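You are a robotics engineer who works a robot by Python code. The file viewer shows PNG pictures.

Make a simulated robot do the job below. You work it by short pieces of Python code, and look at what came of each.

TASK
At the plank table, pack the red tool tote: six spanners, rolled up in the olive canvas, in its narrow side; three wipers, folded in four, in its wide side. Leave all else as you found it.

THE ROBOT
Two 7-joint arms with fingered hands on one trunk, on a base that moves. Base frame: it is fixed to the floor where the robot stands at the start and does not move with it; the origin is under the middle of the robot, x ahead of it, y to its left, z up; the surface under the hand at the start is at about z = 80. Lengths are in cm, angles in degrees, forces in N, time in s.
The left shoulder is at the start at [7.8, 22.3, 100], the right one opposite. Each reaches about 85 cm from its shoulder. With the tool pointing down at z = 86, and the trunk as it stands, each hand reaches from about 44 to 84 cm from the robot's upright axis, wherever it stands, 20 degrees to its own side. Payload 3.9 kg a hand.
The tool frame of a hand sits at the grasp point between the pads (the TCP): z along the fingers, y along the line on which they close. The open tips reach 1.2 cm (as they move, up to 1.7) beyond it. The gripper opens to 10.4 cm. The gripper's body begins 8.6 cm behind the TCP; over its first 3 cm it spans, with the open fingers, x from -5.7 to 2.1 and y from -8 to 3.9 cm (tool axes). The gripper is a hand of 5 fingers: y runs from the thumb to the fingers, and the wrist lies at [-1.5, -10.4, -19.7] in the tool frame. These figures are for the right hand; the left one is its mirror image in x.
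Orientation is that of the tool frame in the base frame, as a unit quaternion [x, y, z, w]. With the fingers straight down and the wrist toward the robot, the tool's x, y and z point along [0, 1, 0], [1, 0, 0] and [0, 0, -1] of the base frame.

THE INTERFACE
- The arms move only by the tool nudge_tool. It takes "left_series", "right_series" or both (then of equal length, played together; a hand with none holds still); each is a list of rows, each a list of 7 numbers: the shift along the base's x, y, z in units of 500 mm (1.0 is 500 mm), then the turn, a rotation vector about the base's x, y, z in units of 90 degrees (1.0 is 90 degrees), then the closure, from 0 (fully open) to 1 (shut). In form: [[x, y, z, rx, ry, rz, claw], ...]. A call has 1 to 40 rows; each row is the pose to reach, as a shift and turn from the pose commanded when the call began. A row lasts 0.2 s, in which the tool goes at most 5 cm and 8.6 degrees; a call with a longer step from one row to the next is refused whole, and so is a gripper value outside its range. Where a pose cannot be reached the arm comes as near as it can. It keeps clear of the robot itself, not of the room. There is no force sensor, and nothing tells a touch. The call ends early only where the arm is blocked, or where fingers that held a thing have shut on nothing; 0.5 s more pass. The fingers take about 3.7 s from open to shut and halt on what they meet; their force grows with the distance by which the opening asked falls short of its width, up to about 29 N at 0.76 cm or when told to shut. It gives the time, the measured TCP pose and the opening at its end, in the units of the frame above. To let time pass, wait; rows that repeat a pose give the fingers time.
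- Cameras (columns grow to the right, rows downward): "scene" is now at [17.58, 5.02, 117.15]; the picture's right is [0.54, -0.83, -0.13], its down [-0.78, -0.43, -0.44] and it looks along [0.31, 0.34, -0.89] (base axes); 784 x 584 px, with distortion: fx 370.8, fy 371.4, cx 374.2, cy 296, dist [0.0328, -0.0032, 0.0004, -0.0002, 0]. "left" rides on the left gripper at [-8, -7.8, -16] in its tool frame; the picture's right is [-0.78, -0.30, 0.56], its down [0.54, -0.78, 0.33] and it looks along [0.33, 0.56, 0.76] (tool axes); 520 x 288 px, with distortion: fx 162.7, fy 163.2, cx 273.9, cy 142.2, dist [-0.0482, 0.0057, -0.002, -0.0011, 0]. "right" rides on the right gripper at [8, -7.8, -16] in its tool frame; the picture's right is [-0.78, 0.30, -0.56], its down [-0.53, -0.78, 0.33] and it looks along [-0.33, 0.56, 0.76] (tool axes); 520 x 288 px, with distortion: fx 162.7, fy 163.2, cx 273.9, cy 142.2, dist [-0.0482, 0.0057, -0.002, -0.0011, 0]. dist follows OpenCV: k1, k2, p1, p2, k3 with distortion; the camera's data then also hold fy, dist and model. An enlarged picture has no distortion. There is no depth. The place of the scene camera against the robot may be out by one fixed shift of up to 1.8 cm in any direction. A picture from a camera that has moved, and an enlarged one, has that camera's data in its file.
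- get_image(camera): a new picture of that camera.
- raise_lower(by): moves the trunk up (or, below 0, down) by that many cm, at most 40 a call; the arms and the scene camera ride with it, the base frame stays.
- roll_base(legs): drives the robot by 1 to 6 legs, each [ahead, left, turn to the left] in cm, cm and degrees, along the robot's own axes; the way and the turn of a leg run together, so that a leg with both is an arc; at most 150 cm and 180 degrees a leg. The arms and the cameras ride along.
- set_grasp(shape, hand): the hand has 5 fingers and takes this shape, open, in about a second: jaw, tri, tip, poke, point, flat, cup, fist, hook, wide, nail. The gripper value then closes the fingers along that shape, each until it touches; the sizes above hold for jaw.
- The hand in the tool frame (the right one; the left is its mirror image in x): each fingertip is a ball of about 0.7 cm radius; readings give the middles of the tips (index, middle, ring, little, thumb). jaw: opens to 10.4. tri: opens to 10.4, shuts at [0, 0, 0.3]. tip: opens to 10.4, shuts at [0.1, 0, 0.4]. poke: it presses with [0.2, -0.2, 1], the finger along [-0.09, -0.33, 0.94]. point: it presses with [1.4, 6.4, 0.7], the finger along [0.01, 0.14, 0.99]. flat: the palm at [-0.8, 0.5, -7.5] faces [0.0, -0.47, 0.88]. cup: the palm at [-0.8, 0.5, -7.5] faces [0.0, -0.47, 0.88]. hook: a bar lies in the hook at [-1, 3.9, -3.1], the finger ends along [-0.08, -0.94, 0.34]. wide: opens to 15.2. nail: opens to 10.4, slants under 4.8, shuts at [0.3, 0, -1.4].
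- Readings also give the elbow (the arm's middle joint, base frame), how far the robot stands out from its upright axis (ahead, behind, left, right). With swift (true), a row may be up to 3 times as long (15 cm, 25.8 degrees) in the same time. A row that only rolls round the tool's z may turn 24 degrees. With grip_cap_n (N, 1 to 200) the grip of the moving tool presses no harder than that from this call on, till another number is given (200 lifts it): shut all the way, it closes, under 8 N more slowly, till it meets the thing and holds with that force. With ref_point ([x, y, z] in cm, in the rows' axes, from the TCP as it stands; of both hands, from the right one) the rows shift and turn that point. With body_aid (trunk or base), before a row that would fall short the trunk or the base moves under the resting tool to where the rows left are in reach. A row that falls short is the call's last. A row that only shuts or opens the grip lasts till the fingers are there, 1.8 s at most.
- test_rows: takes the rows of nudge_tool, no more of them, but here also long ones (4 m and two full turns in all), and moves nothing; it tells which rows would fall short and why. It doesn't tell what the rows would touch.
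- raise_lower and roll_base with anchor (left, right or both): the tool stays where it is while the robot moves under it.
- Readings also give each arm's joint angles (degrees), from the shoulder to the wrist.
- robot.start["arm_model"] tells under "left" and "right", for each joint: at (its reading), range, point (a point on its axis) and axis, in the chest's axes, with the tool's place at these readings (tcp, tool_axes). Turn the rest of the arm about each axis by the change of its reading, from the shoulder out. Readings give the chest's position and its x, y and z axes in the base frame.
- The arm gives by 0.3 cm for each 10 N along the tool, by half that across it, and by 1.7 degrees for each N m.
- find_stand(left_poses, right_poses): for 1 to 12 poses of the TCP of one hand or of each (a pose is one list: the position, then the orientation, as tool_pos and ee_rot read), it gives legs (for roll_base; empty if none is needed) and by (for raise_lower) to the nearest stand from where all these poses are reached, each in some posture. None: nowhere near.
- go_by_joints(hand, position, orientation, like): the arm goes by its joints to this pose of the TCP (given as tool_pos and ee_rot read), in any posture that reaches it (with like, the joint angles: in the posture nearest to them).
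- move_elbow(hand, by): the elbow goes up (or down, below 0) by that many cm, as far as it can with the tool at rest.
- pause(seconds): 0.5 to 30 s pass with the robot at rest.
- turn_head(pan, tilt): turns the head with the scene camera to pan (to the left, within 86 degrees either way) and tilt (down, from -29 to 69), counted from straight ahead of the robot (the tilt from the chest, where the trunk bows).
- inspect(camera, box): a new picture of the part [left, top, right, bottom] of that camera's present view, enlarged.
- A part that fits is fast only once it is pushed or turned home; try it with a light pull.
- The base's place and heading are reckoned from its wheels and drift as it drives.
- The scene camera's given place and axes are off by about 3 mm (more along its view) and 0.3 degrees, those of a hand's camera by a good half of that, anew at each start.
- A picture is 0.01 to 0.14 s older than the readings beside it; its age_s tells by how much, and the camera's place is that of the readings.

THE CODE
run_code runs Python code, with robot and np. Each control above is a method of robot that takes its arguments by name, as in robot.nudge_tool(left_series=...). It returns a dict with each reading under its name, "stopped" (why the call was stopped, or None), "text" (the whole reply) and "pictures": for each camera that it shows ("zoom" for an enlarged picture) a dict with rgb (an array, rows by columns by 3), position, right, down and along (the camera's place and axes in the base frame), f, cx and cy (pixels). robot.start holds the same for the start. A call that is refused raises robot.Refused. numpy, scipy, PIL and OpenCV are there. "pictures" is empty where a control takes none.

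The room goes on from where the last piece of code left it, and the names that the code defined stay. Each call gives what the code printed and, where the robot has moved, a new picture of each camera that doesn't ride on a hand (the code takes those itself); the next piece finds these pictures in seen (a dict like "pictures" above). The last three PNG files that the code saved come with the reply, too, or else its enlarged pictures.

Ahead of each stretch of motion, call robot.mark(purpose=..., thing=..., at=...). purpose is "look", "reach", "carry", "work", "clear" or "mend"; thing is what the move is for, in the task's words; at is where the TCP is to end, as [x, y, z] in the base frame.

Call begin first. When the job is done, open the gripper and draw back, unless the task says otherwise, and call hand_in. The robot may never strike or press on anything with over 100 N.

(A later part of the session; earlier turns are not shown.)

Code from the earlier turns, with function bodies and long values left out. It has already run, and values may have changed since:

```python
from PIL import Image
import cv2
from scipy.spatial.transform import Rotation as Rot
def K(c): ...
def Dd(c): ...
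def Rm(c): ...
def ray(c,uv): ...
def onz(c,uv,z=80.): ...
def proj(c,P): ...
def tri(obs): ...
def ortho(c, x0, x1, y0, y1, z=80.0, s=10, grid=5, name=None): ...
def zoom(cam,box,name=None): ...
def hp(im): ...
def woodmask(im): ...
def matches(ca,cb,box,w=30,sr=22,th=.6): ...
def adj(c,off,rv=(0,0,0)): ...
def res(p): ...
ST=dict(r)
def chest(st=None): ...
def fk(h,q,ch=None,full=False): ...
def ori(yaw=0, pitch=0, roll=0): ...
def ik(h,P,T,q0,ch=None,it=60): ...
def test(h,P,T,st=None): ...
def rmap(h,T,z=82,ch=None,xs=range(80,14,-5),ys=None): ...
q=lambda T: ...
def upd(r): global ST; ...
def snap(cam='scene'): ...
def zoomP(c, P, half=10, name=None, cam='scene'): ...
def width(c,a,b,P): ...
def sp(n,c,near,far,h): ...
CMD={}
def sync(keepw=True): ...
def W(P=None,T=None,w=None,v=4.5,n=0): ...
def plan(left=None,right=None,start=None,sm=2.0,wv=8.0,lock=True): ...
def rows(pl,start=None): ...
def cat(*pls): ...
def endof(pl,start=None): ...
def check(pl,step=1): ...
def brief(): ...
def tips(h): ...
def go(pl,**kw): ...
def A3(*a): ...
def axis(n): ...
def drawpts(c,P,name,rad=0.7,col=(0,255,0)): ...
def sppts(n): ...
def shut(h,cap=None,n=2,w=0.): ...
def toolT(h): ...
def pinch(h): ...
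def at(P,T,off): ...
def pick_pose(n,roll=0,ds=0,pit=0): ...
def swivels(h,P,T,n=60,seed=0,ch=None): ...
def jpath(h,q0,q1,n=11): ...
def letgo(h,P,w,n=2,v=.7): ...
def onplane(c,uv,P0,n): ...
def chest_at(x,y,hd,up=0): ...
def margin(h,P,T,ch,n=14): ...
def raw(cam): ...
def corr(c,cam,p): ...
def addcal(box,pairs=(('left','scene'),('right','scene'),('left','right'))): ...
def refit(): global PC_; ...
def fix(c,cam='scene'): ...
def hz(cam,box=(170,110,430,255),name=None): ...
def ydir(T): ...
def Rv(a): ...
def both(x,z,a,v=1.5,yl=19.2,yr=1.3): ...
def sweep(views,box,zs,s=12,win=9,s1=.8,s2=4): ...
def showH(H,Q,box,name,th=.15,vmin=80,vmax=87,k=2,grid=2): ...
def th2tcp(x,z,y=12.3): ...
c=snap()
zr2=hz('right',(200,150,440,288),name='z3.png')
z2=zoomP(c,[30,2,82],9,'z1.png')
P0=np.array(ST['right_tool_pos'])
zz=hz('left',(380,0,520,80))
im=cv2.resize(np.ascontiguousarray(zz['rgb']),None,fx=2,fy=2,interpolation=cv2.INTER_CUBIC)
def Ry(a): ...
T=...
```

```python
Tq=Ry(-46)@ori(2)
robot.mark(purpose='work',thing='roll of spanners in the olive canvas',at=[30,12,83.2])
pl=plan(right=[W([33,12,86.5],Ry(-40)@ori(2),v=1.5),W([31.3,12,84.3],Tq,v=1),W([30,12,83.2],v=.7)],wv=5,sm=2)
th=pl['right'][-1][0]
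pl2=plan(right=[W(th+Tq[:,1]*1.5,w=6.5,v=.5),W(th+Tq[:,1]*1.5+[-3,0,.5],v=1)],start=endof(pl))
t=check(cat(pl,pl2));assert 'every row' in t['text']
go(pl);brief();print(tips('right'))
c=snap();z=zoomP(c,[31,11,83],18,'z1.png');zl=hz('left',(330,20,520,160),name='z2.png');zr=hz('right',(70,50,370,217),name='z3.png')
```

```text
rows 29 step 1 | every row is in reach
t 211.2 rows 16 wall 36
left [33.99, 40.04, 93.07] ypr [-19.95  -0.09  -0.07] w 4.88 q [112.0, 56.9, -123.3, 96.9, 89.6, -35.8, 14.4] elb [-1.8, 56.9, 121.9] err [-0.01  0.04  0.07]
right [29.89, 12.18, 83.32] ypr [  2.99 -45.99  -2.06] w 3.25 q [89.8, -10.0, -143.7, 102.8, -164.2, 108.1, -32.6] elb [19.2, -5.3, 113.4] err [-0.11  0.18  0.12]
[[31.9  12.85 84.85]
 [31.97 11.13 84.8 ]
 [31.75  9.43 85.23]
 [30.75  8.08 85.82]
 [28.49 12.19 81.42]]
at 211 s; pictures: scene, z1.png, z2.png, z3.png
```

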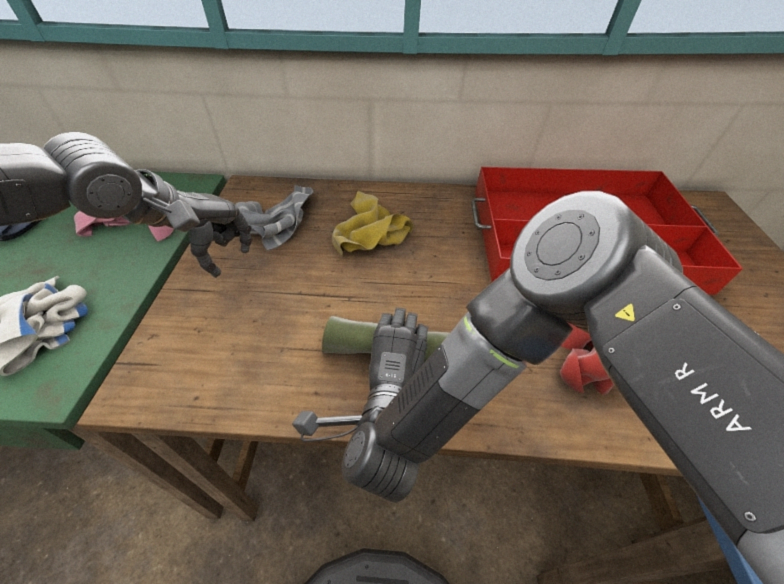

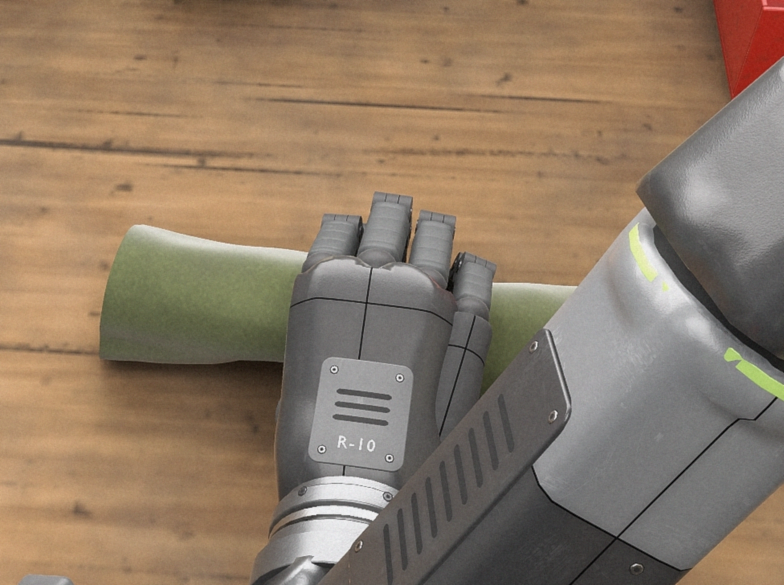

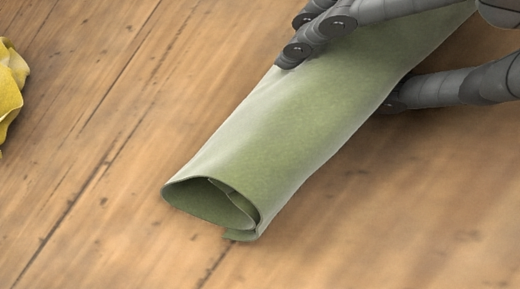

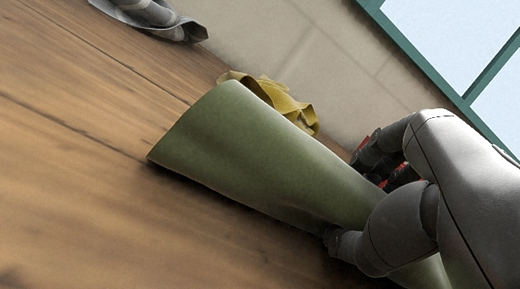

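```python
def thumbpose(x,z,T,w,y=12.0): return A3(x,y,z)-T@A3(0,-(w/2+.75),0.25)
T1=Ry(-25)@ori(2);T2=ori(2)
pl=plan(right=[W([29.7,12,82.7],v=.5),W(thumbpose(28.1,80.95,Tq,5.5),w=5.5),W(thumbpose(25,81.1,Tq,7.5),w=7.5,v=.9),W(thumbpose(23.8,82,T1,10.4),T1,10.4),W(thumbpose(24.2,85,T2,10.4),T2)],wv=6,sm=1.5);t=check(pl);assert 'every row' in t['text']
go(pl);brief();print(tips('right'))
c=snap();z=zoomP(c,[31,11,83],18,'z1.png');zl=hz('left',(330,20,520,160),name='z2.png');zr=hz('right',(70,70,450,282),name='z3.png')
```

```text
rows 22 step 1 | every row is in reach
t 216.1 rows 22 wall 37
left [33.99, 40.04, 93.07] ypr [-19.95  -0.16   0.03] w 4.88 q [112.0, 57.0, -123.2, 96.9, 89.6, -35.8, 14.3] elb [-1.8, 57.0, 121.9] err [-0.01  0.04  0.07]
right [30.03, 12.4, 85.43] ypr [ 2.27 -0.08 -0.24] w 10.02 q [99.7, 10.5, -118.8, 103.2, -128.7, 70.9, -68.2] elb [21.0, -16.3, 119.61] err [-0.12  0.19  0.18]
[[35.82 13.13 85.17]
 [35.89 11.52 85.03]
 [35.98  9.85 85.41]
 [35.94  8.35 87.34]
 [24.14 12.16 85.23]]
at 217 s; pictures: scene, z1.png, z2.png, z3.png
```

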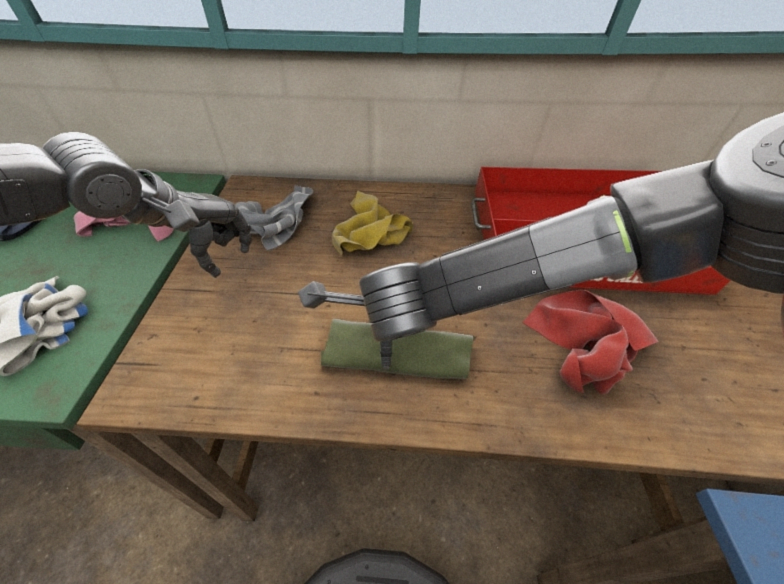

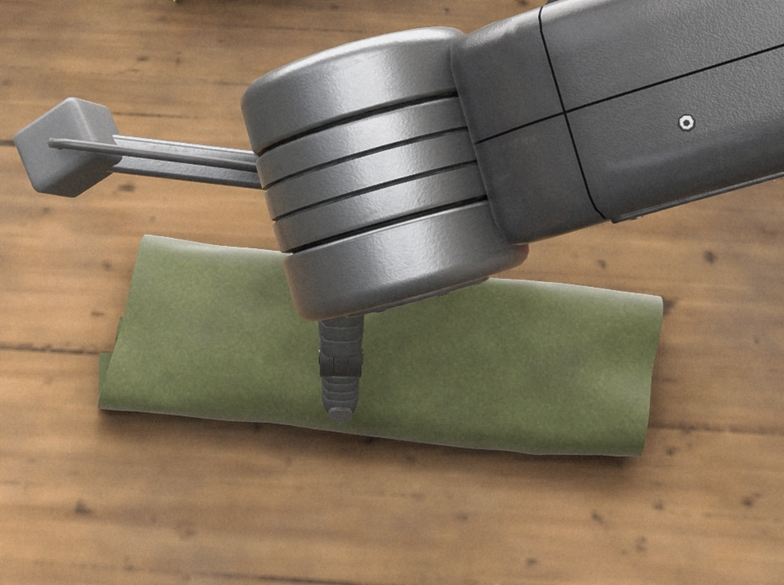

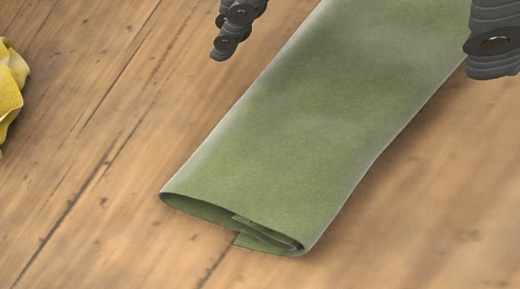

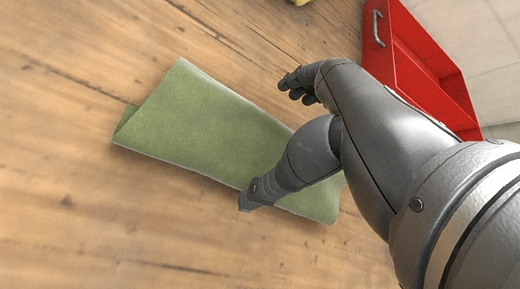

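```python
print('near',onz(z,[(99,408),(340,430),(643,456)],80.7),'far',onz(z,[(145,235),(480,278),(662,296)],82))
print('outer end L',tri([(z,(100,352)),(zl,(233,243)),(zr,(128,103))]))
zl2=hz('left',(380,100,455,150),name='z2.png')
bx=(22,38,-4,26);za=zoomP(c,[29,11,82],15);zl3=hz('left',(380,20,520,150));zr3=hz('right',(140,100,330,250))
H,Q,sc=sweep([za,zl3,zr3],bx,np.arange(80,85,.1),win=8,s1=.8,s2=3);showH(H,Q,bx,'o0.png',th=.05,k=3,grid=1,vmax=85)
```

```text
near [[24.04 23.33 80.7 ]
 [24.96 12.49 80.7 ]
 [26.17 -0.75 80.7 ]] far [[33.   23.49 82.  ]
 [33.45  7.26 82.  ]
 [34.   -1.19 82.  ]]
outer end L (array([27.29, 24.31, 80.09]), [0.005429538704957489, 0.02654504809923591, 0.029257549651800163])
at 217 s; pictures: z2.png, o0.png
```

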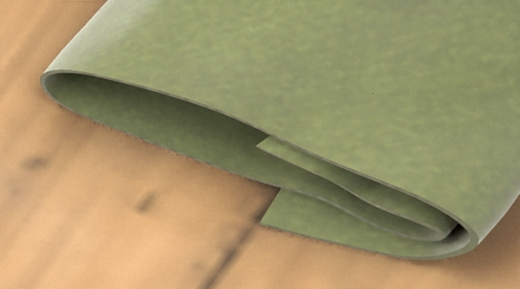

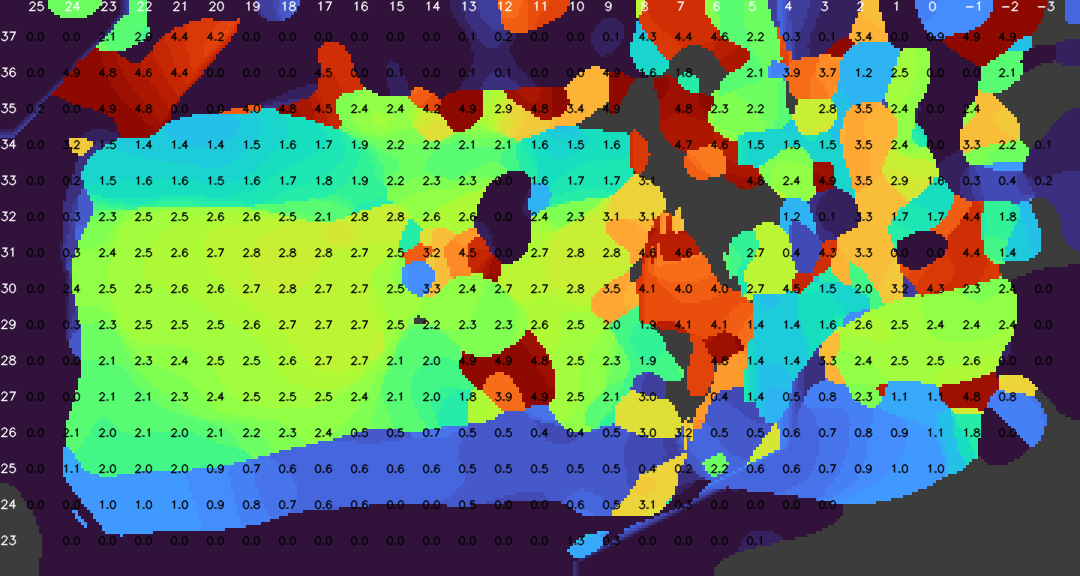

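```python
g=A3(29.3,12.0,81.2);T0=ori(2)
pl=plan(right=[W(g+[0,0,.8],T0,10.4,v=2),W(g,w=9,v=.8),W(w=2.6)],sm=1)
for a,yy in((-44,14),(-40,14),(-36,14)):
    Tq=Ry(a)@ori(3)
    pl2=plan(right=[W(g+[0,0,1],w=2.2,v=.5),W(g+[2,0,4.5],v=1.5),W([41,yy,87],Ry(a*.75)@ori(3),v=2.2),W([39.5,yy,84.5],Ry(a*.95)@ori(3),v=1.2),W([37.3,yy,83.0],Tq,v=.9)],start=endof(pl),wv=5)
    t=check(cat(pl,pl2))
    if 'every row' in t['text']:break
assert 'every row' in t['text'];print(a)
robot.mark(purpose='mend',thing='roll of spanners in the olive canvas',at=[37.3,14,83])
go(pl);print(ST['right_grip_width'])
go({'right':pl2['right'][:7]});print(ST['right_grip_width'])
c=snap();z=zoomP(c,[31,11,84],18,'z1.png');zl=hz('left',(330,10,520,150),name='z2.png');zr=hz('right',(70,70,450,282),name='z3.png')
```

```text
rows 36 step 1 | every row is in reach
-44
t 221.4 rows 17 wall 44
3.75
t 223.9 rows 7 wall 23
3.19
at 224 s; pictures: scene, z1.png, z2.png, z3.png
```

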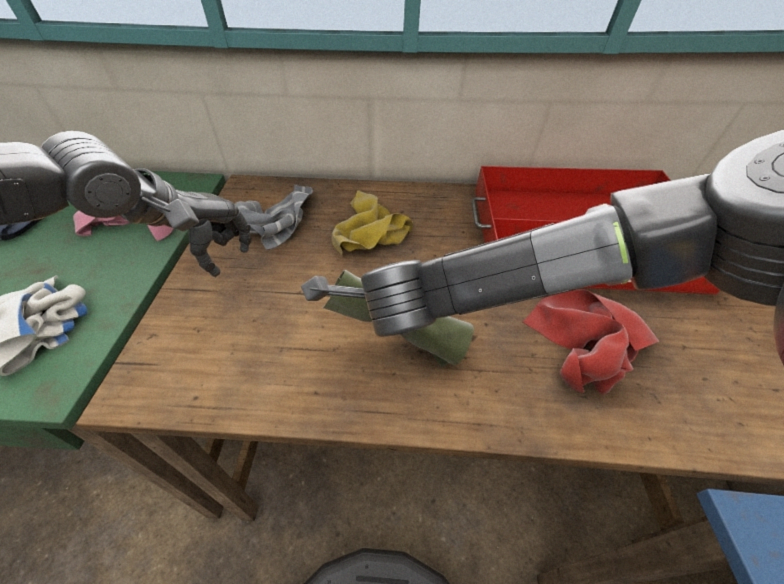

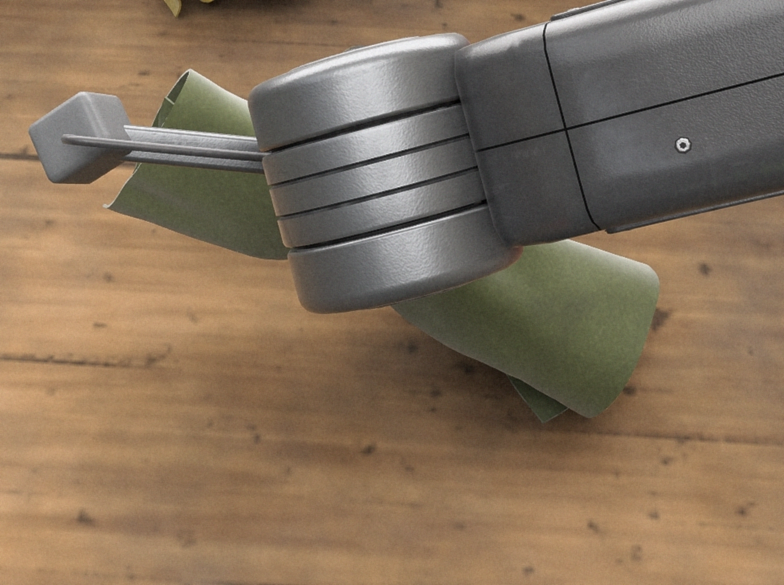

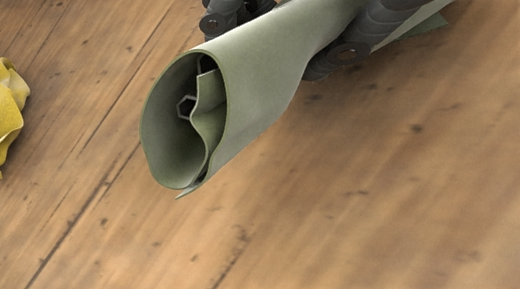

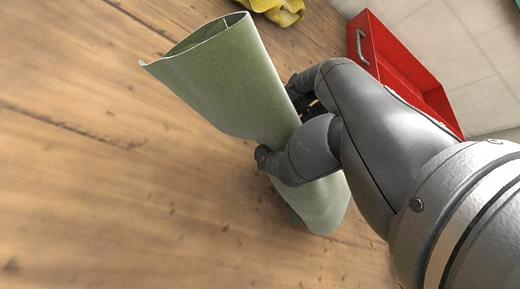

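```python
print('L top',tri([(z,(189,69)),(zr,(246,12))]),'L flap',tri([(z,(104,207)),(zr,(139,63)),(zl,(176,198))]))
print('R flap',tri([(z,(545,422)),(zl,(449,23))]),'R end',tri([(z,(596,417)),(zr,(322,235))]))
print(tips('right'));brief()
zl2=hz('left',(370,15,470,120),name='z2.png');z2=zoomP(c,[30,3,82],9,'z1.png')
```

```text
L top (array([33.85, 20.73, 93.91]), [0.044965068101914044, 0.04496506810192743]) L flap (array([31.34, 24.54, 86.79]), [0.07666235947351856, 0.1039067725642554, 0.06181565292247741])
R flap (array([27.99,  3.42, 80.04]), [0.03196458613716047, 0.03196458613714558]) R end (array([27.58,  1.31, 82.32]), [0.2647970283906737, 0.2647970283906797])
[[35.48 13.22 85.98]
 [35.37 11.65 85.92]
 [35.37  9.82 86.24]
 [35.06  8.35 87.46]
 [30.92 12.62 85.63]]
left [34.01, 40.05, 93.07] ypr [-19.95  -0.09  -0.07] w 4.88 q [112.2, 57.1, -123.2, 97.1, 89.6, -35.9, 14.4] elb [-1.9, 57.0, 121.8] err [0.01 0.05 0.07]
right [32.96, 12.53, 86.04] ypr [ 2.28 -6.   -0.12] w 3.19 q [97.2, 11.4, -116.9, 101.3, -135.9, 73.4, -69.1] elb [21.1, -16.7, 118.1] err [-0.1   0.17  0.1 ]
at 224 s; pictures: z2.png, z1.png
```

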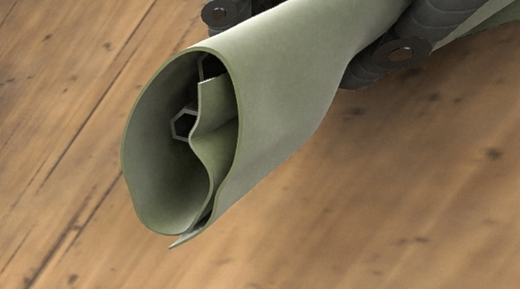

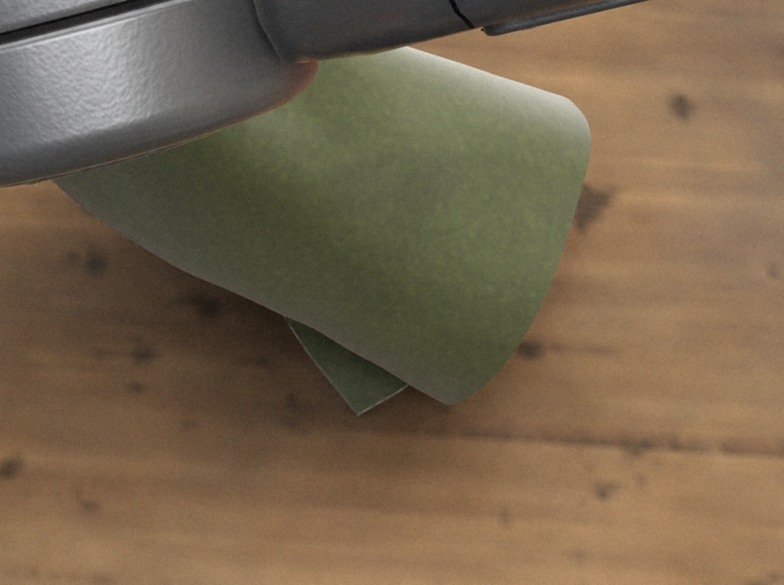

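```python
def Rx(a): return Rot.from_euler('x',a,degrees=True).as_matrix()
T1=Ry(-10)@Rx(-17)@ori(6)
pl=plan(right=[W([34,12.8,86.6],T1,v=1)],wv=4,sm=1.5);t=check(pl);assert 'every row' in t['text']
go(pl);brief()
c=snap();z=zoomP(c,[33,11,85],18,'z1.png');zl=hz('left',(330,0,520,140),name='z2.png');zr=hz('right',(70,70,450,282),name='z3.png')
```

```text
rows 6 step 1 | every row is in reach
t 225.6 rows 6 wall 13
left [34.01, 40.04, 93.07] ypr [-19.95  -0.09  -0.07] w 4.88 q [112.2, 57.1, -123.2, 97.1, 89.5, -36.0, 14.5] elb [-1.9, 57.0, 121.8] err [0.01 0.04 0.07]
right [33.92, 12.9, 86.72] ypr [  5.72  -8.06 -17.96] w 3.19 q [99.4, 0.2, -119.9, 91.8, -128.7, 82.6, -80.0] elb [20.5, -10.4, 119.3] err [-0.08  0.1   0.12]
at 226 s; pictures: scene, z1.png, z2.png, z3.png
```

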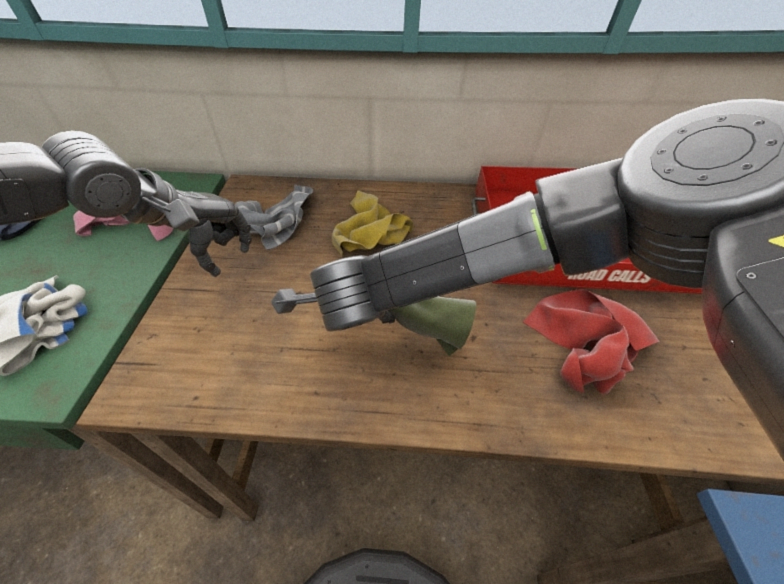

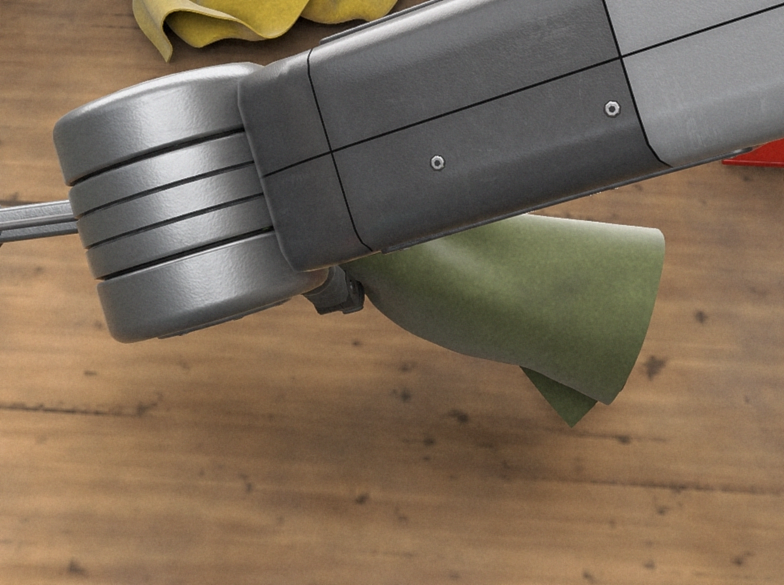

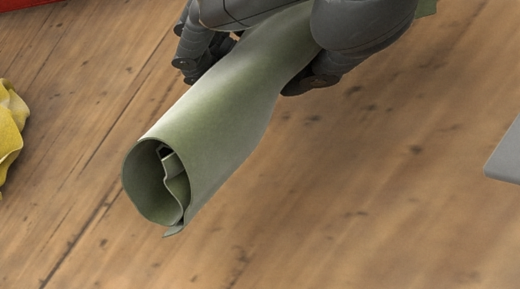

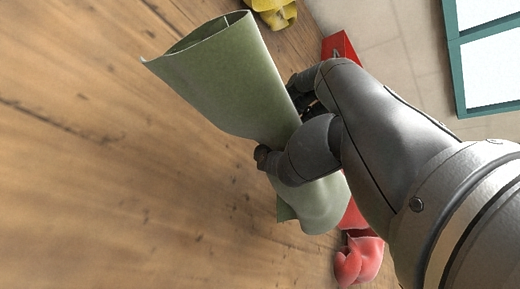

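```python
print('L flap',tri([(zr,(140,57)),(zl,(163,236))]),'R flap',tri([(z,(572,427)),(zr,(277,224))]),'R near',tri([(z,(610,404)),(zr,(312,235))]))
print('L top',tri([(zr,(248,10)),(zl,(152,138))]))
for a in(-44,-38,-32):
    Tq=Ry(a)@Rx(-17)@ori(8)
    pl2=plan(right=[W([41,14,88.5],Ry(a*.8)@Rx(-17)@ori(8),v=2),W([40.5,14,85.5],Ry(a*.95)@Rx(-17)@ori(8),v=1.2),W([37.3,14,83.2],Tq,v=.9)],wv=5)
    t=check(pl2)
    if 'every row' in t['text']:break
print(a)
```

```text
L flap (array([32.21, 24.73, 84.01]), [0.03229701737630015, 0.03229701737630202]) R flap (array([29.52,  2.3 , 81.35]), [0.2248578749439387, 0.22485787494394444]) R near (array([28.83,  1.11, 85.24]), [0.14923977268857372, 0.1492397726885776])
L top (array([33.74, 23.2 , 92.18]), [0.07034381937044241, 0.07034381937042583])
rows 14 step 1 | every row is in reach
-44
at 226 s; pictures: scene
```

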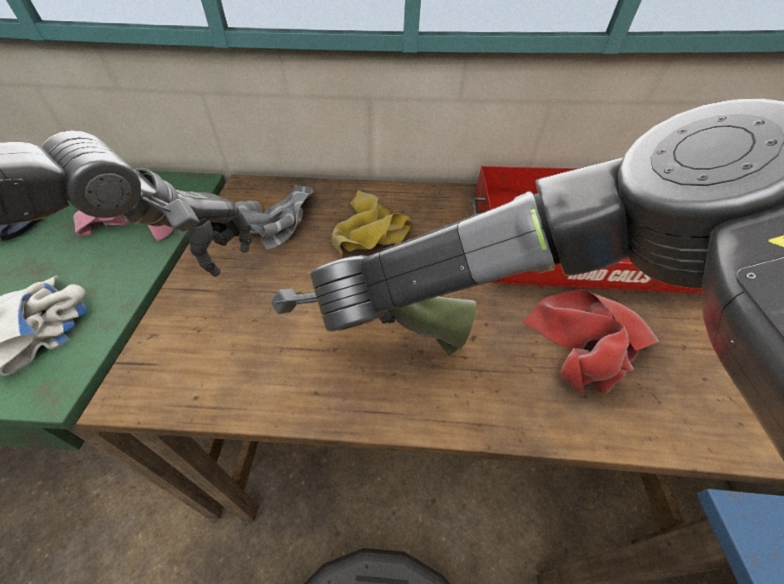

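```python
Tq=Ry(-44)@Rx(-20)@ori(8)
pl2=plan(right=[W([42,14,88.5],Ry(-38)@Rx(-20)@ori(8),v=2),W([41.5,14,86.8],Ry(-41)@Rx(-20)@ori(8),v=1.2),W([37.3,14,83.1],Tq,v=1.1)],wv=5)
t=check(pl2);assert 'every row' in t['text']
go(pl2);brief();print(tips('right'))
c=snap();z=zoomP(c,[37,13,83],18,'z1.png');zl=hz('left',(310,0,500,140),name='z2.png');zr=hz('right',(70,70,450,282),name='z3.png')
```

```text
rows 15 step 1 | every row is in reach
t 229.7 rows 15 wall 31
left [34.01, 40.05, 93.05] ypr [-19.95  -0.09  -0.07] w 4.88 q [112.1, 57.0, -123.2, 97.1, 89.5, -35.9, 14.5] elb [-1.8, 57.0, 121.8] err [0.01 0.05 0.05]
right [37.22, 14.19, 83.21] ypr [  9.98 -40.49 -26.63] w 2.62 q [82.3, -9.1, -129.3, 79.6, -163.9, 101.4, -67.7] elb [18.7, -5.5, 109.5] err [-0.08  0.19  0.11]
[[38.82 14.91 84.01]
 [38.8  13.28 84.59]
 [38.55 11.94 85.68]
 [37.15 10.87 86.58]
 [36.04 14.08 81.76]]
at 230 s; pictures: scene, z1.png, z2.png, z3.png
```

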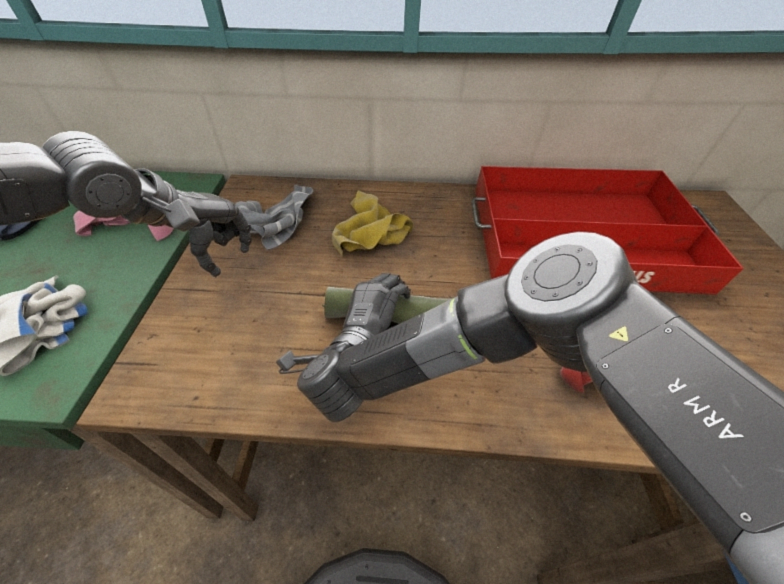

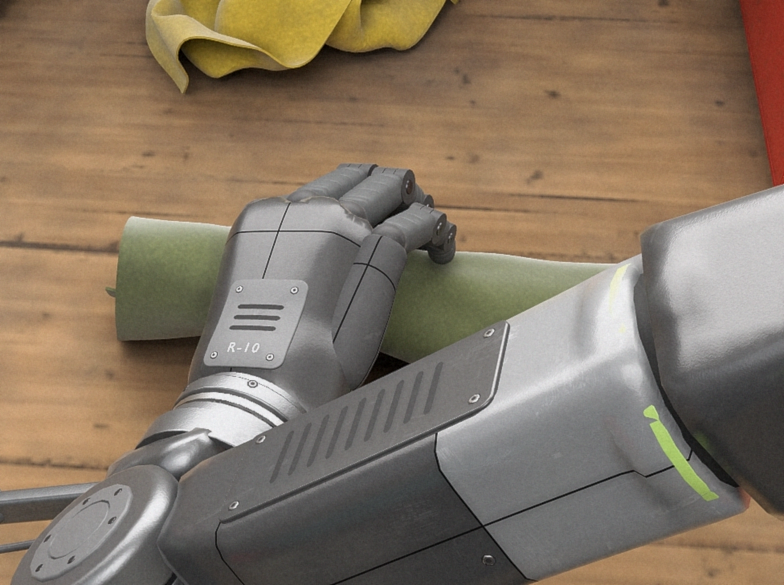

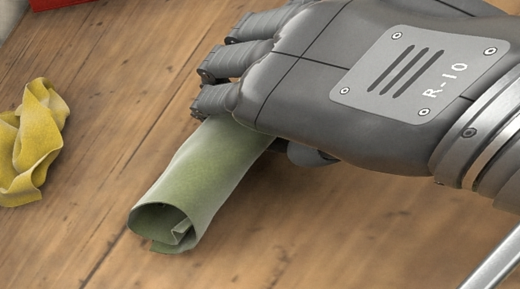

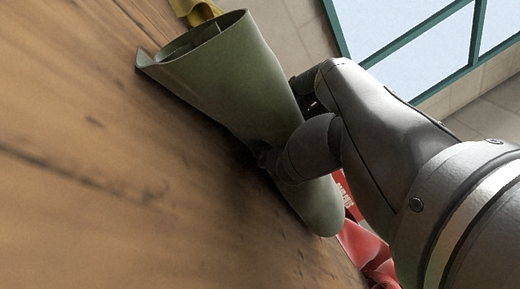

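```python
zl2=hz('left',(375,90,430,130),name='z2.png');zr2=hz('right',(160,70,270,140),name='z3.png')
```

```text
at 230 s; pictures: z2.png, z3.png
```

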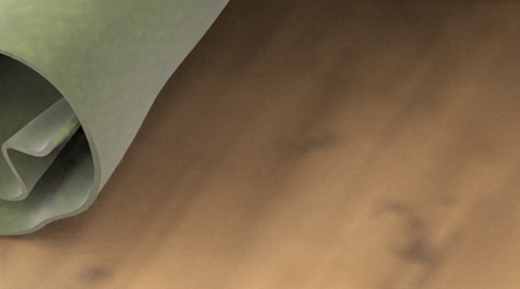

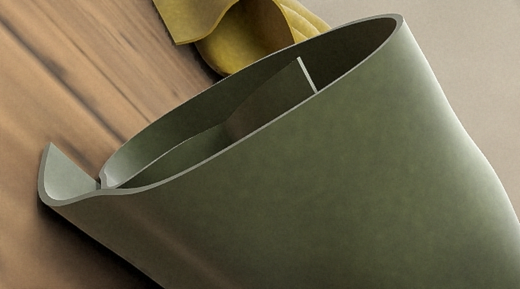

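```python
T1=Ry(-28)@Rx(-5)@ori(3)
pl=plan(right=[W([36.9,14,82.4],v=.6),W(thumbpose(35.6,80.95,Tq,5,14),w=5),W(thumbpose(32.3,81.1,Tq,7,14),w=7,v=.9),W(thumbpose(30.5,86,T1,8.5,13.5),T1,8.5,v=2)],wv=6,sm=1.5);t=check(pl);assert 'every row' in t['text']
go(pl)
upd(robot.set_grasp(shape='flat',hand='right'));CMD['right'][2]=10.4
brief();print(tips('right'),ST['right_fingertips'])
c=snap();z=zoomP(c,[35,13,83],18,'z1.png');zl=hz('left',(300,0,520,160),name='z2.png');zr=hz('right',(70,70,450,282),name='z3.png')
```

```text
rows 16 step 1 | every row is in reach
t 234.0 rows 16 wall 25
left [33.99, 40.04, 93.08] ypr [-19.95  -0.09  -0.07] w 4.88 q [112.4, 57.1, -123.1, 97.1, 89.7, -36.1, 14.3] elb [-1.9, 57.0, 121.7] err [-0.01  0.04  0.08]
right [34.73, 13.96, 88.65] ypr [  3.38 -27.61  -6.59] w 9.6 q [92.0, 5.3, -116.8, 101.3, -156.6, 92.9, -65.6] elb [21.0, -13.2, 115.0] err [-0.07  0.18  0.11]
[[41.94 15.65 94.68]
 [43.13 13.65 95.06]
 [42.15 11.43 95.21]
 [39.64  9.29 95.38]
 [37.21 19.13 94.75]] [[1.03, 9.26, -2.1], [-1.01, 10.39, -1.7], [-3.22, 9.47, -2.1], [-5.36, 7.22, -3.22], [4.51, 5.29, -4.67]]
at 235 s; pictures: scene, z1.png, z2.png, z3.png
```

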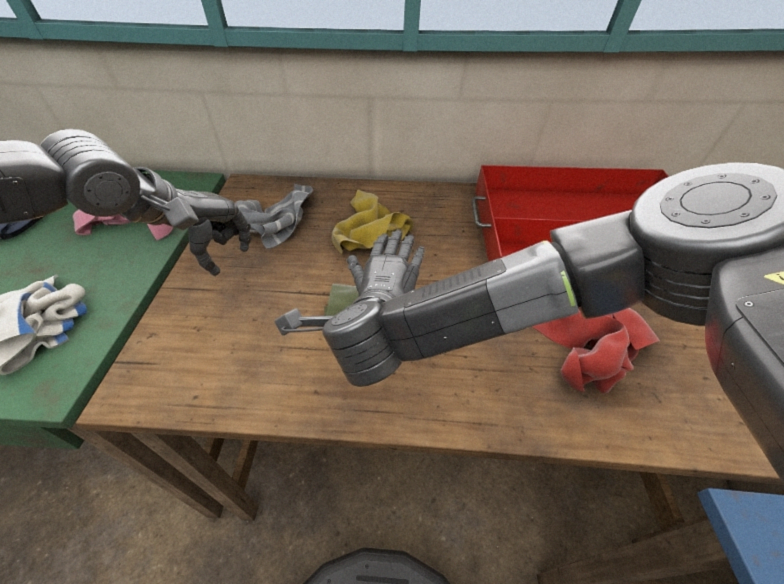

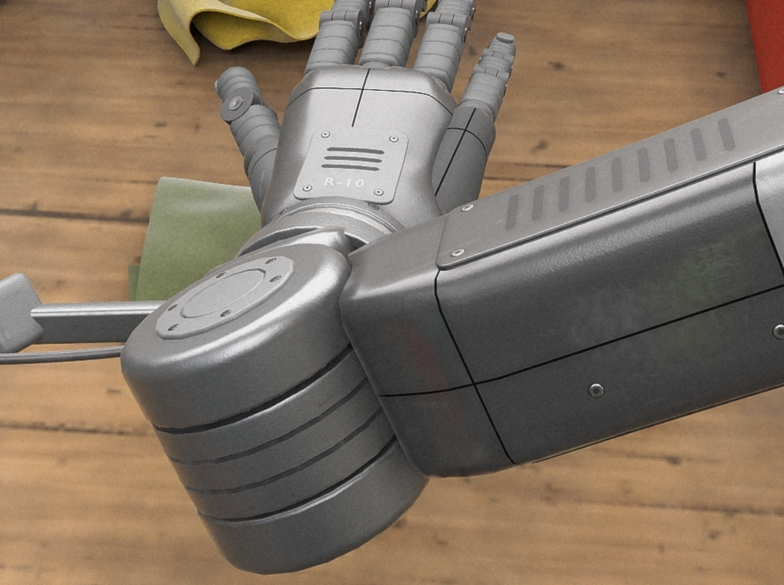

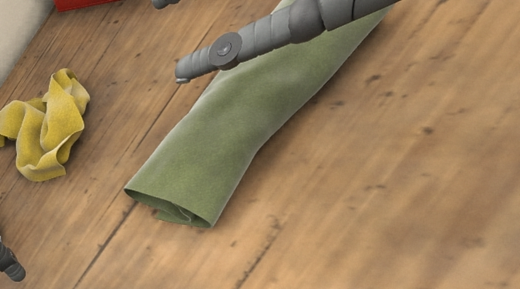

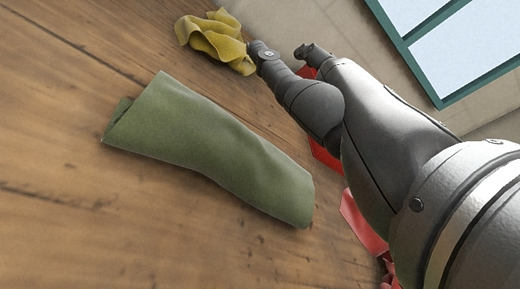

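```python
zl2=hz('left',(360,88,430,130),name='z2.png');zr2=hz('right',(130,105,330,250),name='z3.png');zl3=hz('left',(340,0,520,130))
a=ortho(zl3,26,46,-2,28,z=81.2,s=24,grid=2);b=ortho(zr2,26,46,-2,28,z=81.2,s=24,grid=2)
bx=(26,46,-2,28);H,Q,sc=sweep([zl3,zr2],bx,np.arange(80,86,.1),win=8,s1=.8,s2=3);showH(H,Q,bx,'o1.png',th=.1,k=2,grid=2,vmax=86)
Image.fromarray(np.vstack([np.hstack([a,b]),np.hstack([np.array(Image.open('o1.png')),a*0])])).save('o0.png')
print('far L',tri([(zl,(124,188)),(zr,(161,70))]),'near L',tri([(zl,(213,227)),(zr,(101,142))]),'outer end',tri([(zl,(153,213)),(zr,(125,97))]))
```

```text
far L (array([41.11, 25.65, 82.05]), [0.09667914448269278, 0.0966791444826919]) near L (array([31.66, 24.72, 80.4 ]), [0.05218982904624362, 0.05218982904624662]) outer end (array([37.26, 26.13, 79.97]), [0.09600098543331653, 0.09600098543331584])
at 235 s; pictures: z3.png, o1.png, o0.png
```

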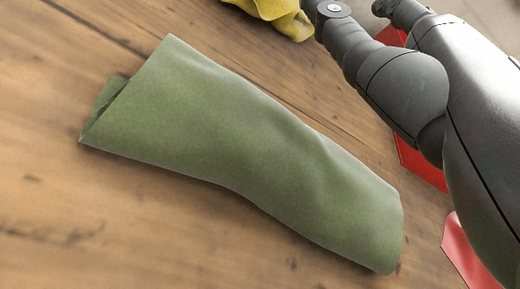

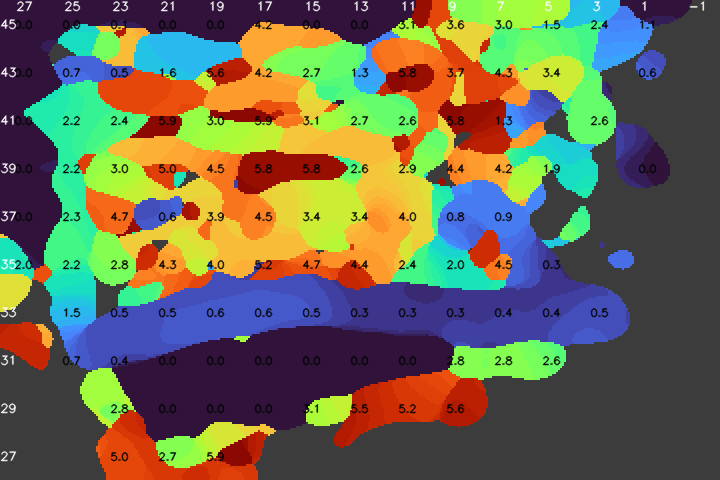

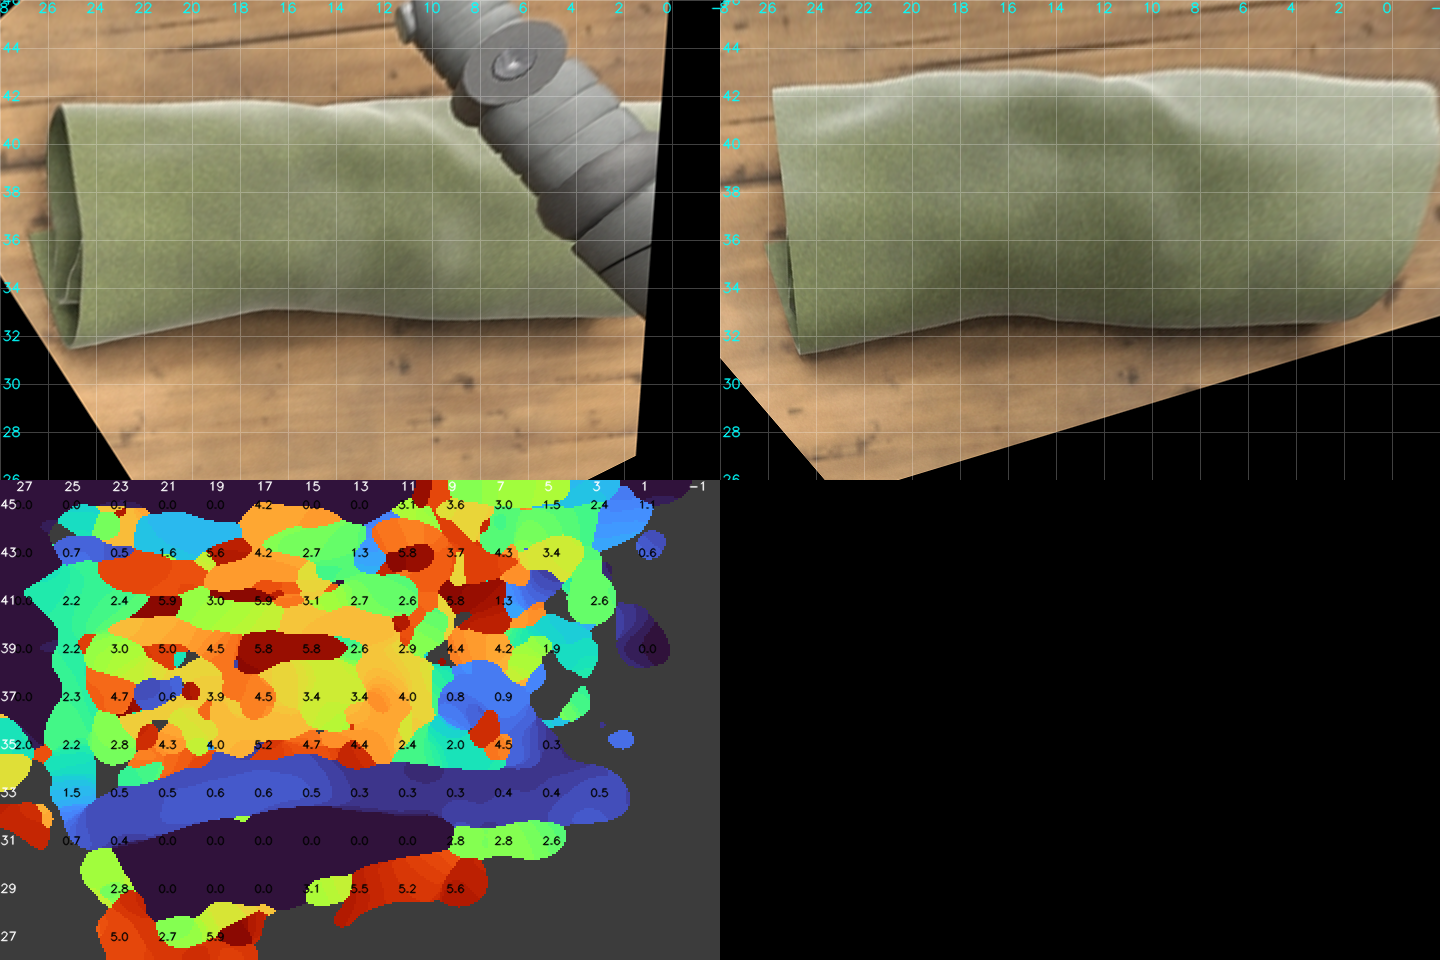

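View /workdir/runs/start0/z2.png

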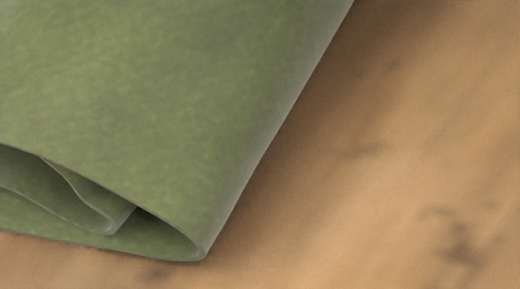

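```python
Tf=Ry(-31)@ori(0)
print((np.array(ST['right_fingertips'])@Tf.T))
pl=plan(right=[W([40.5,13.5,81],Tf,v=3),W([40.5,13.5,77.6],v=1),W([30,13.5,76.8],v=1.5),W([20,13.5,76.4],v=1.5)]);check(pl)
Image.fromarray(cv2.resize(snap('left')['rgb'],None,fx=2,fy=2,interpolation=cv2.INTER_CUBIC)).save('z1.png')
```

```text
[[ 6.86  1.03  6.57]
 [ 8.03 -1.01  6.81]
 [ 7.04 -3.22  6.68]
 [ 4.53 -5.36  6.48]
 [ 2.13  4.51  6.73]]
rows 23 step 1 | every row is in reach
at 235 s; pictures: scene, z1.png
```

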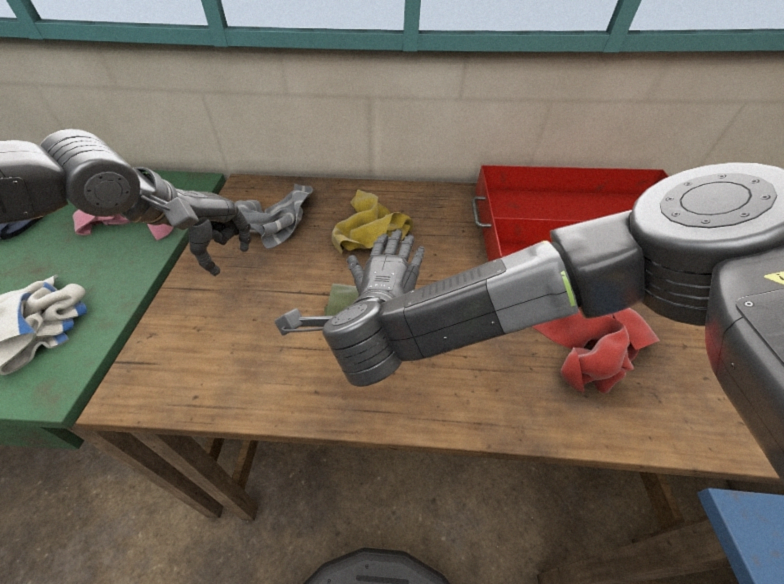

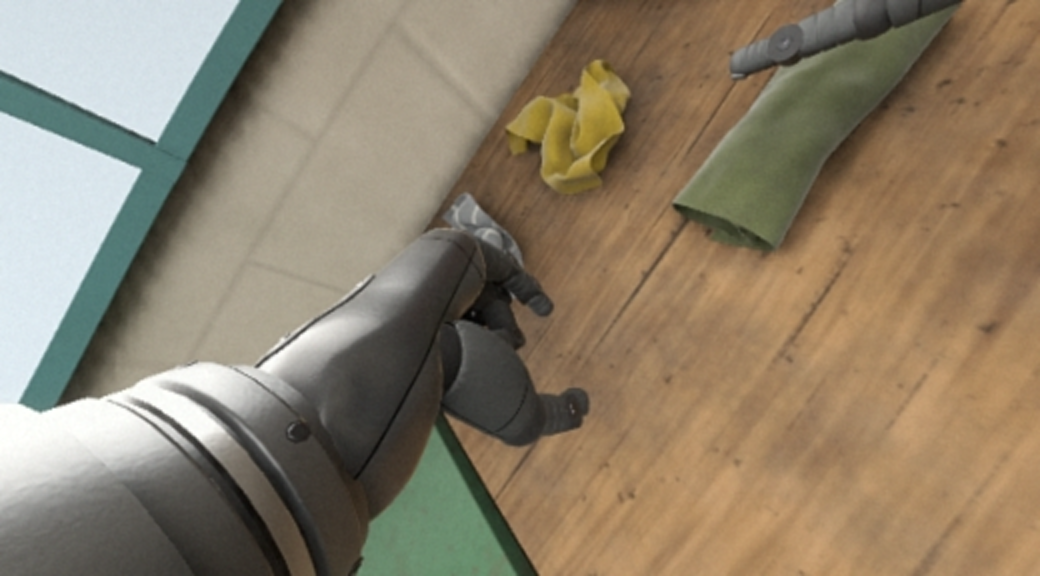

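```python
robot.mark(purpose='mend',thing='roll of spanners in the olive canvas',at=[20,13.5,76.5])
go(plan(right=[W([39.5,13.5,81],Tf,v=3),W([39.5,13.5,78.0],v=1)]));brief();print(tips('right'),ST['right_fingertips'])
c=snap();zl=hz('left',(330,10,520,150),name='z2.png');zr=hz('right',(70,70,450,282),name='z3.png')
```

```text
t 237.1 rows 8 wall 5
left [33.99, 40.04, 93.06] ypr [-19.95  -0.16   0.03] w 4.88 q [112.0, 57.0, -123.3, 97.0, 89.6, -35.8, 14.4] elb [-1.8, 57.0, 121.9] err [-0.01  0.04  0.06]
right [39.41, 13.65, 78.14] ypr [  0.14 -31.    -0.21] w 0.0 q [84.9, -1.3, -133.5, 82.4, -164.1, 78.4, -47.4] elb [20.1, -9.9, 110.8] err [-0.09  0.15  0.14]
[[46.36 14.95 85.21]
 [47.4  12.53 85.18]
 [46.46 10.34 85.18]
 [44.01  8.29 84.74]
 [41.81 17.74 85.09]] [[1.27, 9.6, -2.49], [-1.15, 10.47, -1.92], [-3.34, 9.66, -2.4], [-5.38, 7.33, -3.28], [4.07, 5.64, -4.73]]
at 237 s; pictures: scene, z2.png, z3.png
```

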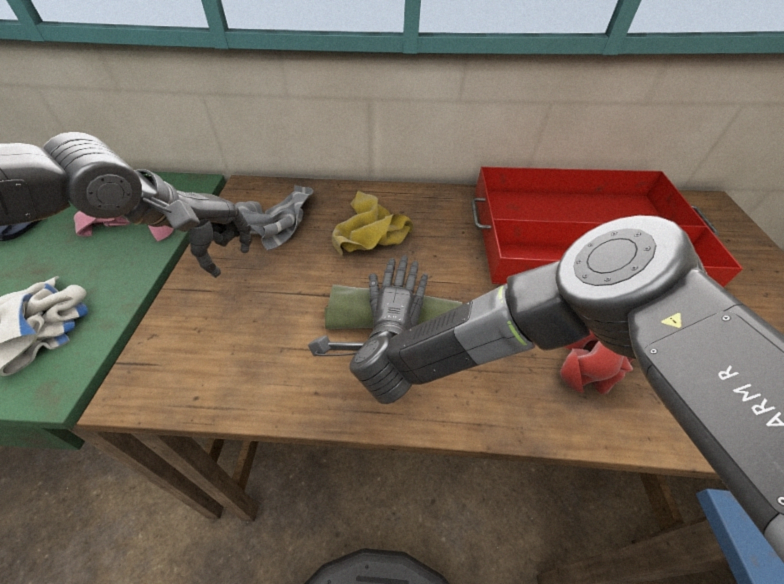

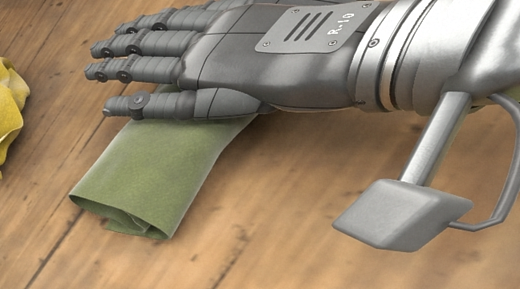

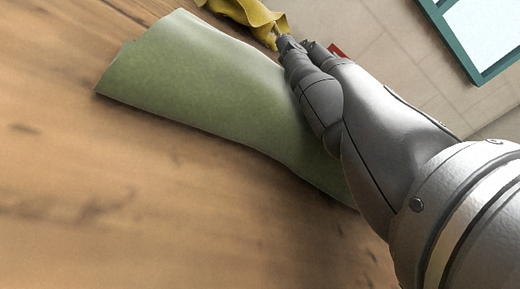

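```python
go(plan(right=[W([39.3,13.5,77.2],v=.6),W([35,13.5,76.8],v=1.2)],sm=1.5));brief();print(tips('right'))
c=snap();zl=hz('left',(330,30,520,170),name='z2.png');zr=hz('right',(70,70,450,282),name='z3.png')
```

```text
t 239.0 rows 7 wall 13
left [33.99, 40.05, 93.09] ypr [-19.95  -0.16   0.03] w 4.88 q [112.1, 57.0, -123.2, 97.0, 89.6, -35.9, 14.4] elb [-1.8, 57.0, 121.8] err [-0.01  0.05  0.09]
right [34.93, 13.63, 76.9] ypr [  0.26 -31.1   -0.32] w 0.0 q [83.6, -2.9, -135.2, 88.3, -164.3, 85.6, -43.7] elb [19.8, -9.1, 110.0] err [-0.07  0.13  0.1 ]
[[41.86 14.95 83.98]
 [42.91 12.53 83.96]
 [41.97 10.34 83.96]
 [39.55  8.13 83.69]
 [37.31 17.74 83.84]]
at 239 s; pictures: scene, z2.png, z3.png
```

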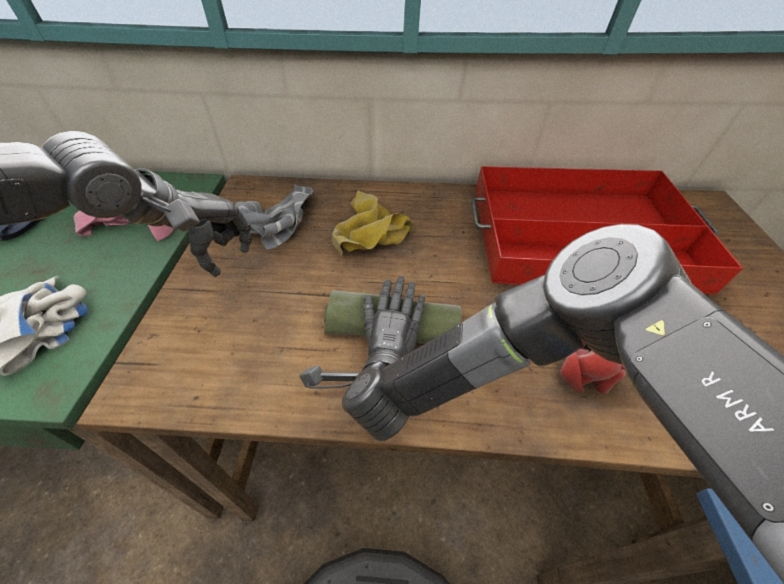

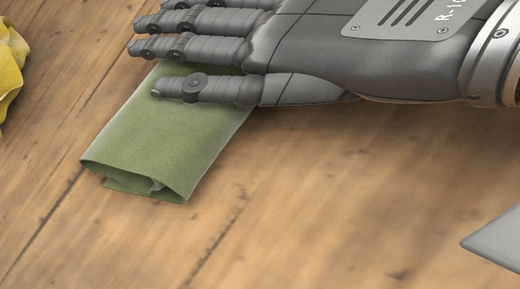

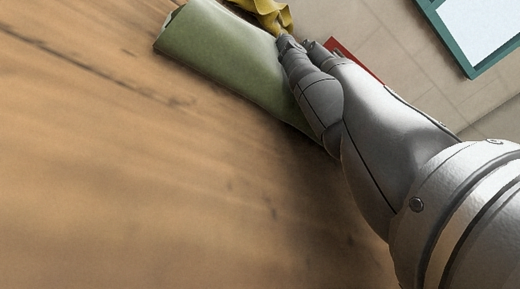

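```python
go(plan(right=[W([33,13.5,76.35],v=1),W([26,13.5,76.1],v=1.4)],sm=1.5));brief();print(tips('right'))
c=snap();z=zoomP(c,[32,13,82],18,'z1.png');zl=hz('left',(330,50,520,190),name='z2.png');zl2=hz('left',(375,100,465,160),name='z3.png')
```

```text
t 241.4 rows 9 wall 22
left [33.99, 40.04, 93.08] ypr [-19.95  -0.16   0.03] w 4.88 q [112.1, 56.9, -123.2, 96.9, 89.7, -35.9, 14.3] elb [-1.8, 56.9, 121.8] err [-0.01  0.04  0.08]
right [25.9, 13.64, 76.21] ypr [  0.32 -31.    -0.26] w 9.6 q [79.8, -6.2, -136.0, 99.0, -164.3, 100.7, -38.8] elb [18.8, -7.3, 107.9] err [-0.1   0.14  0.11]
[[32.89 14.85 83.19]
 [34.   12.53 83.18]
 [33.06 10.4  83.33]
 [30.48  8.12 83.29]
 [28.28 17.74 83.15]]
at 241 s; pictures: scene, z1.png, z2.png, z3.png
```

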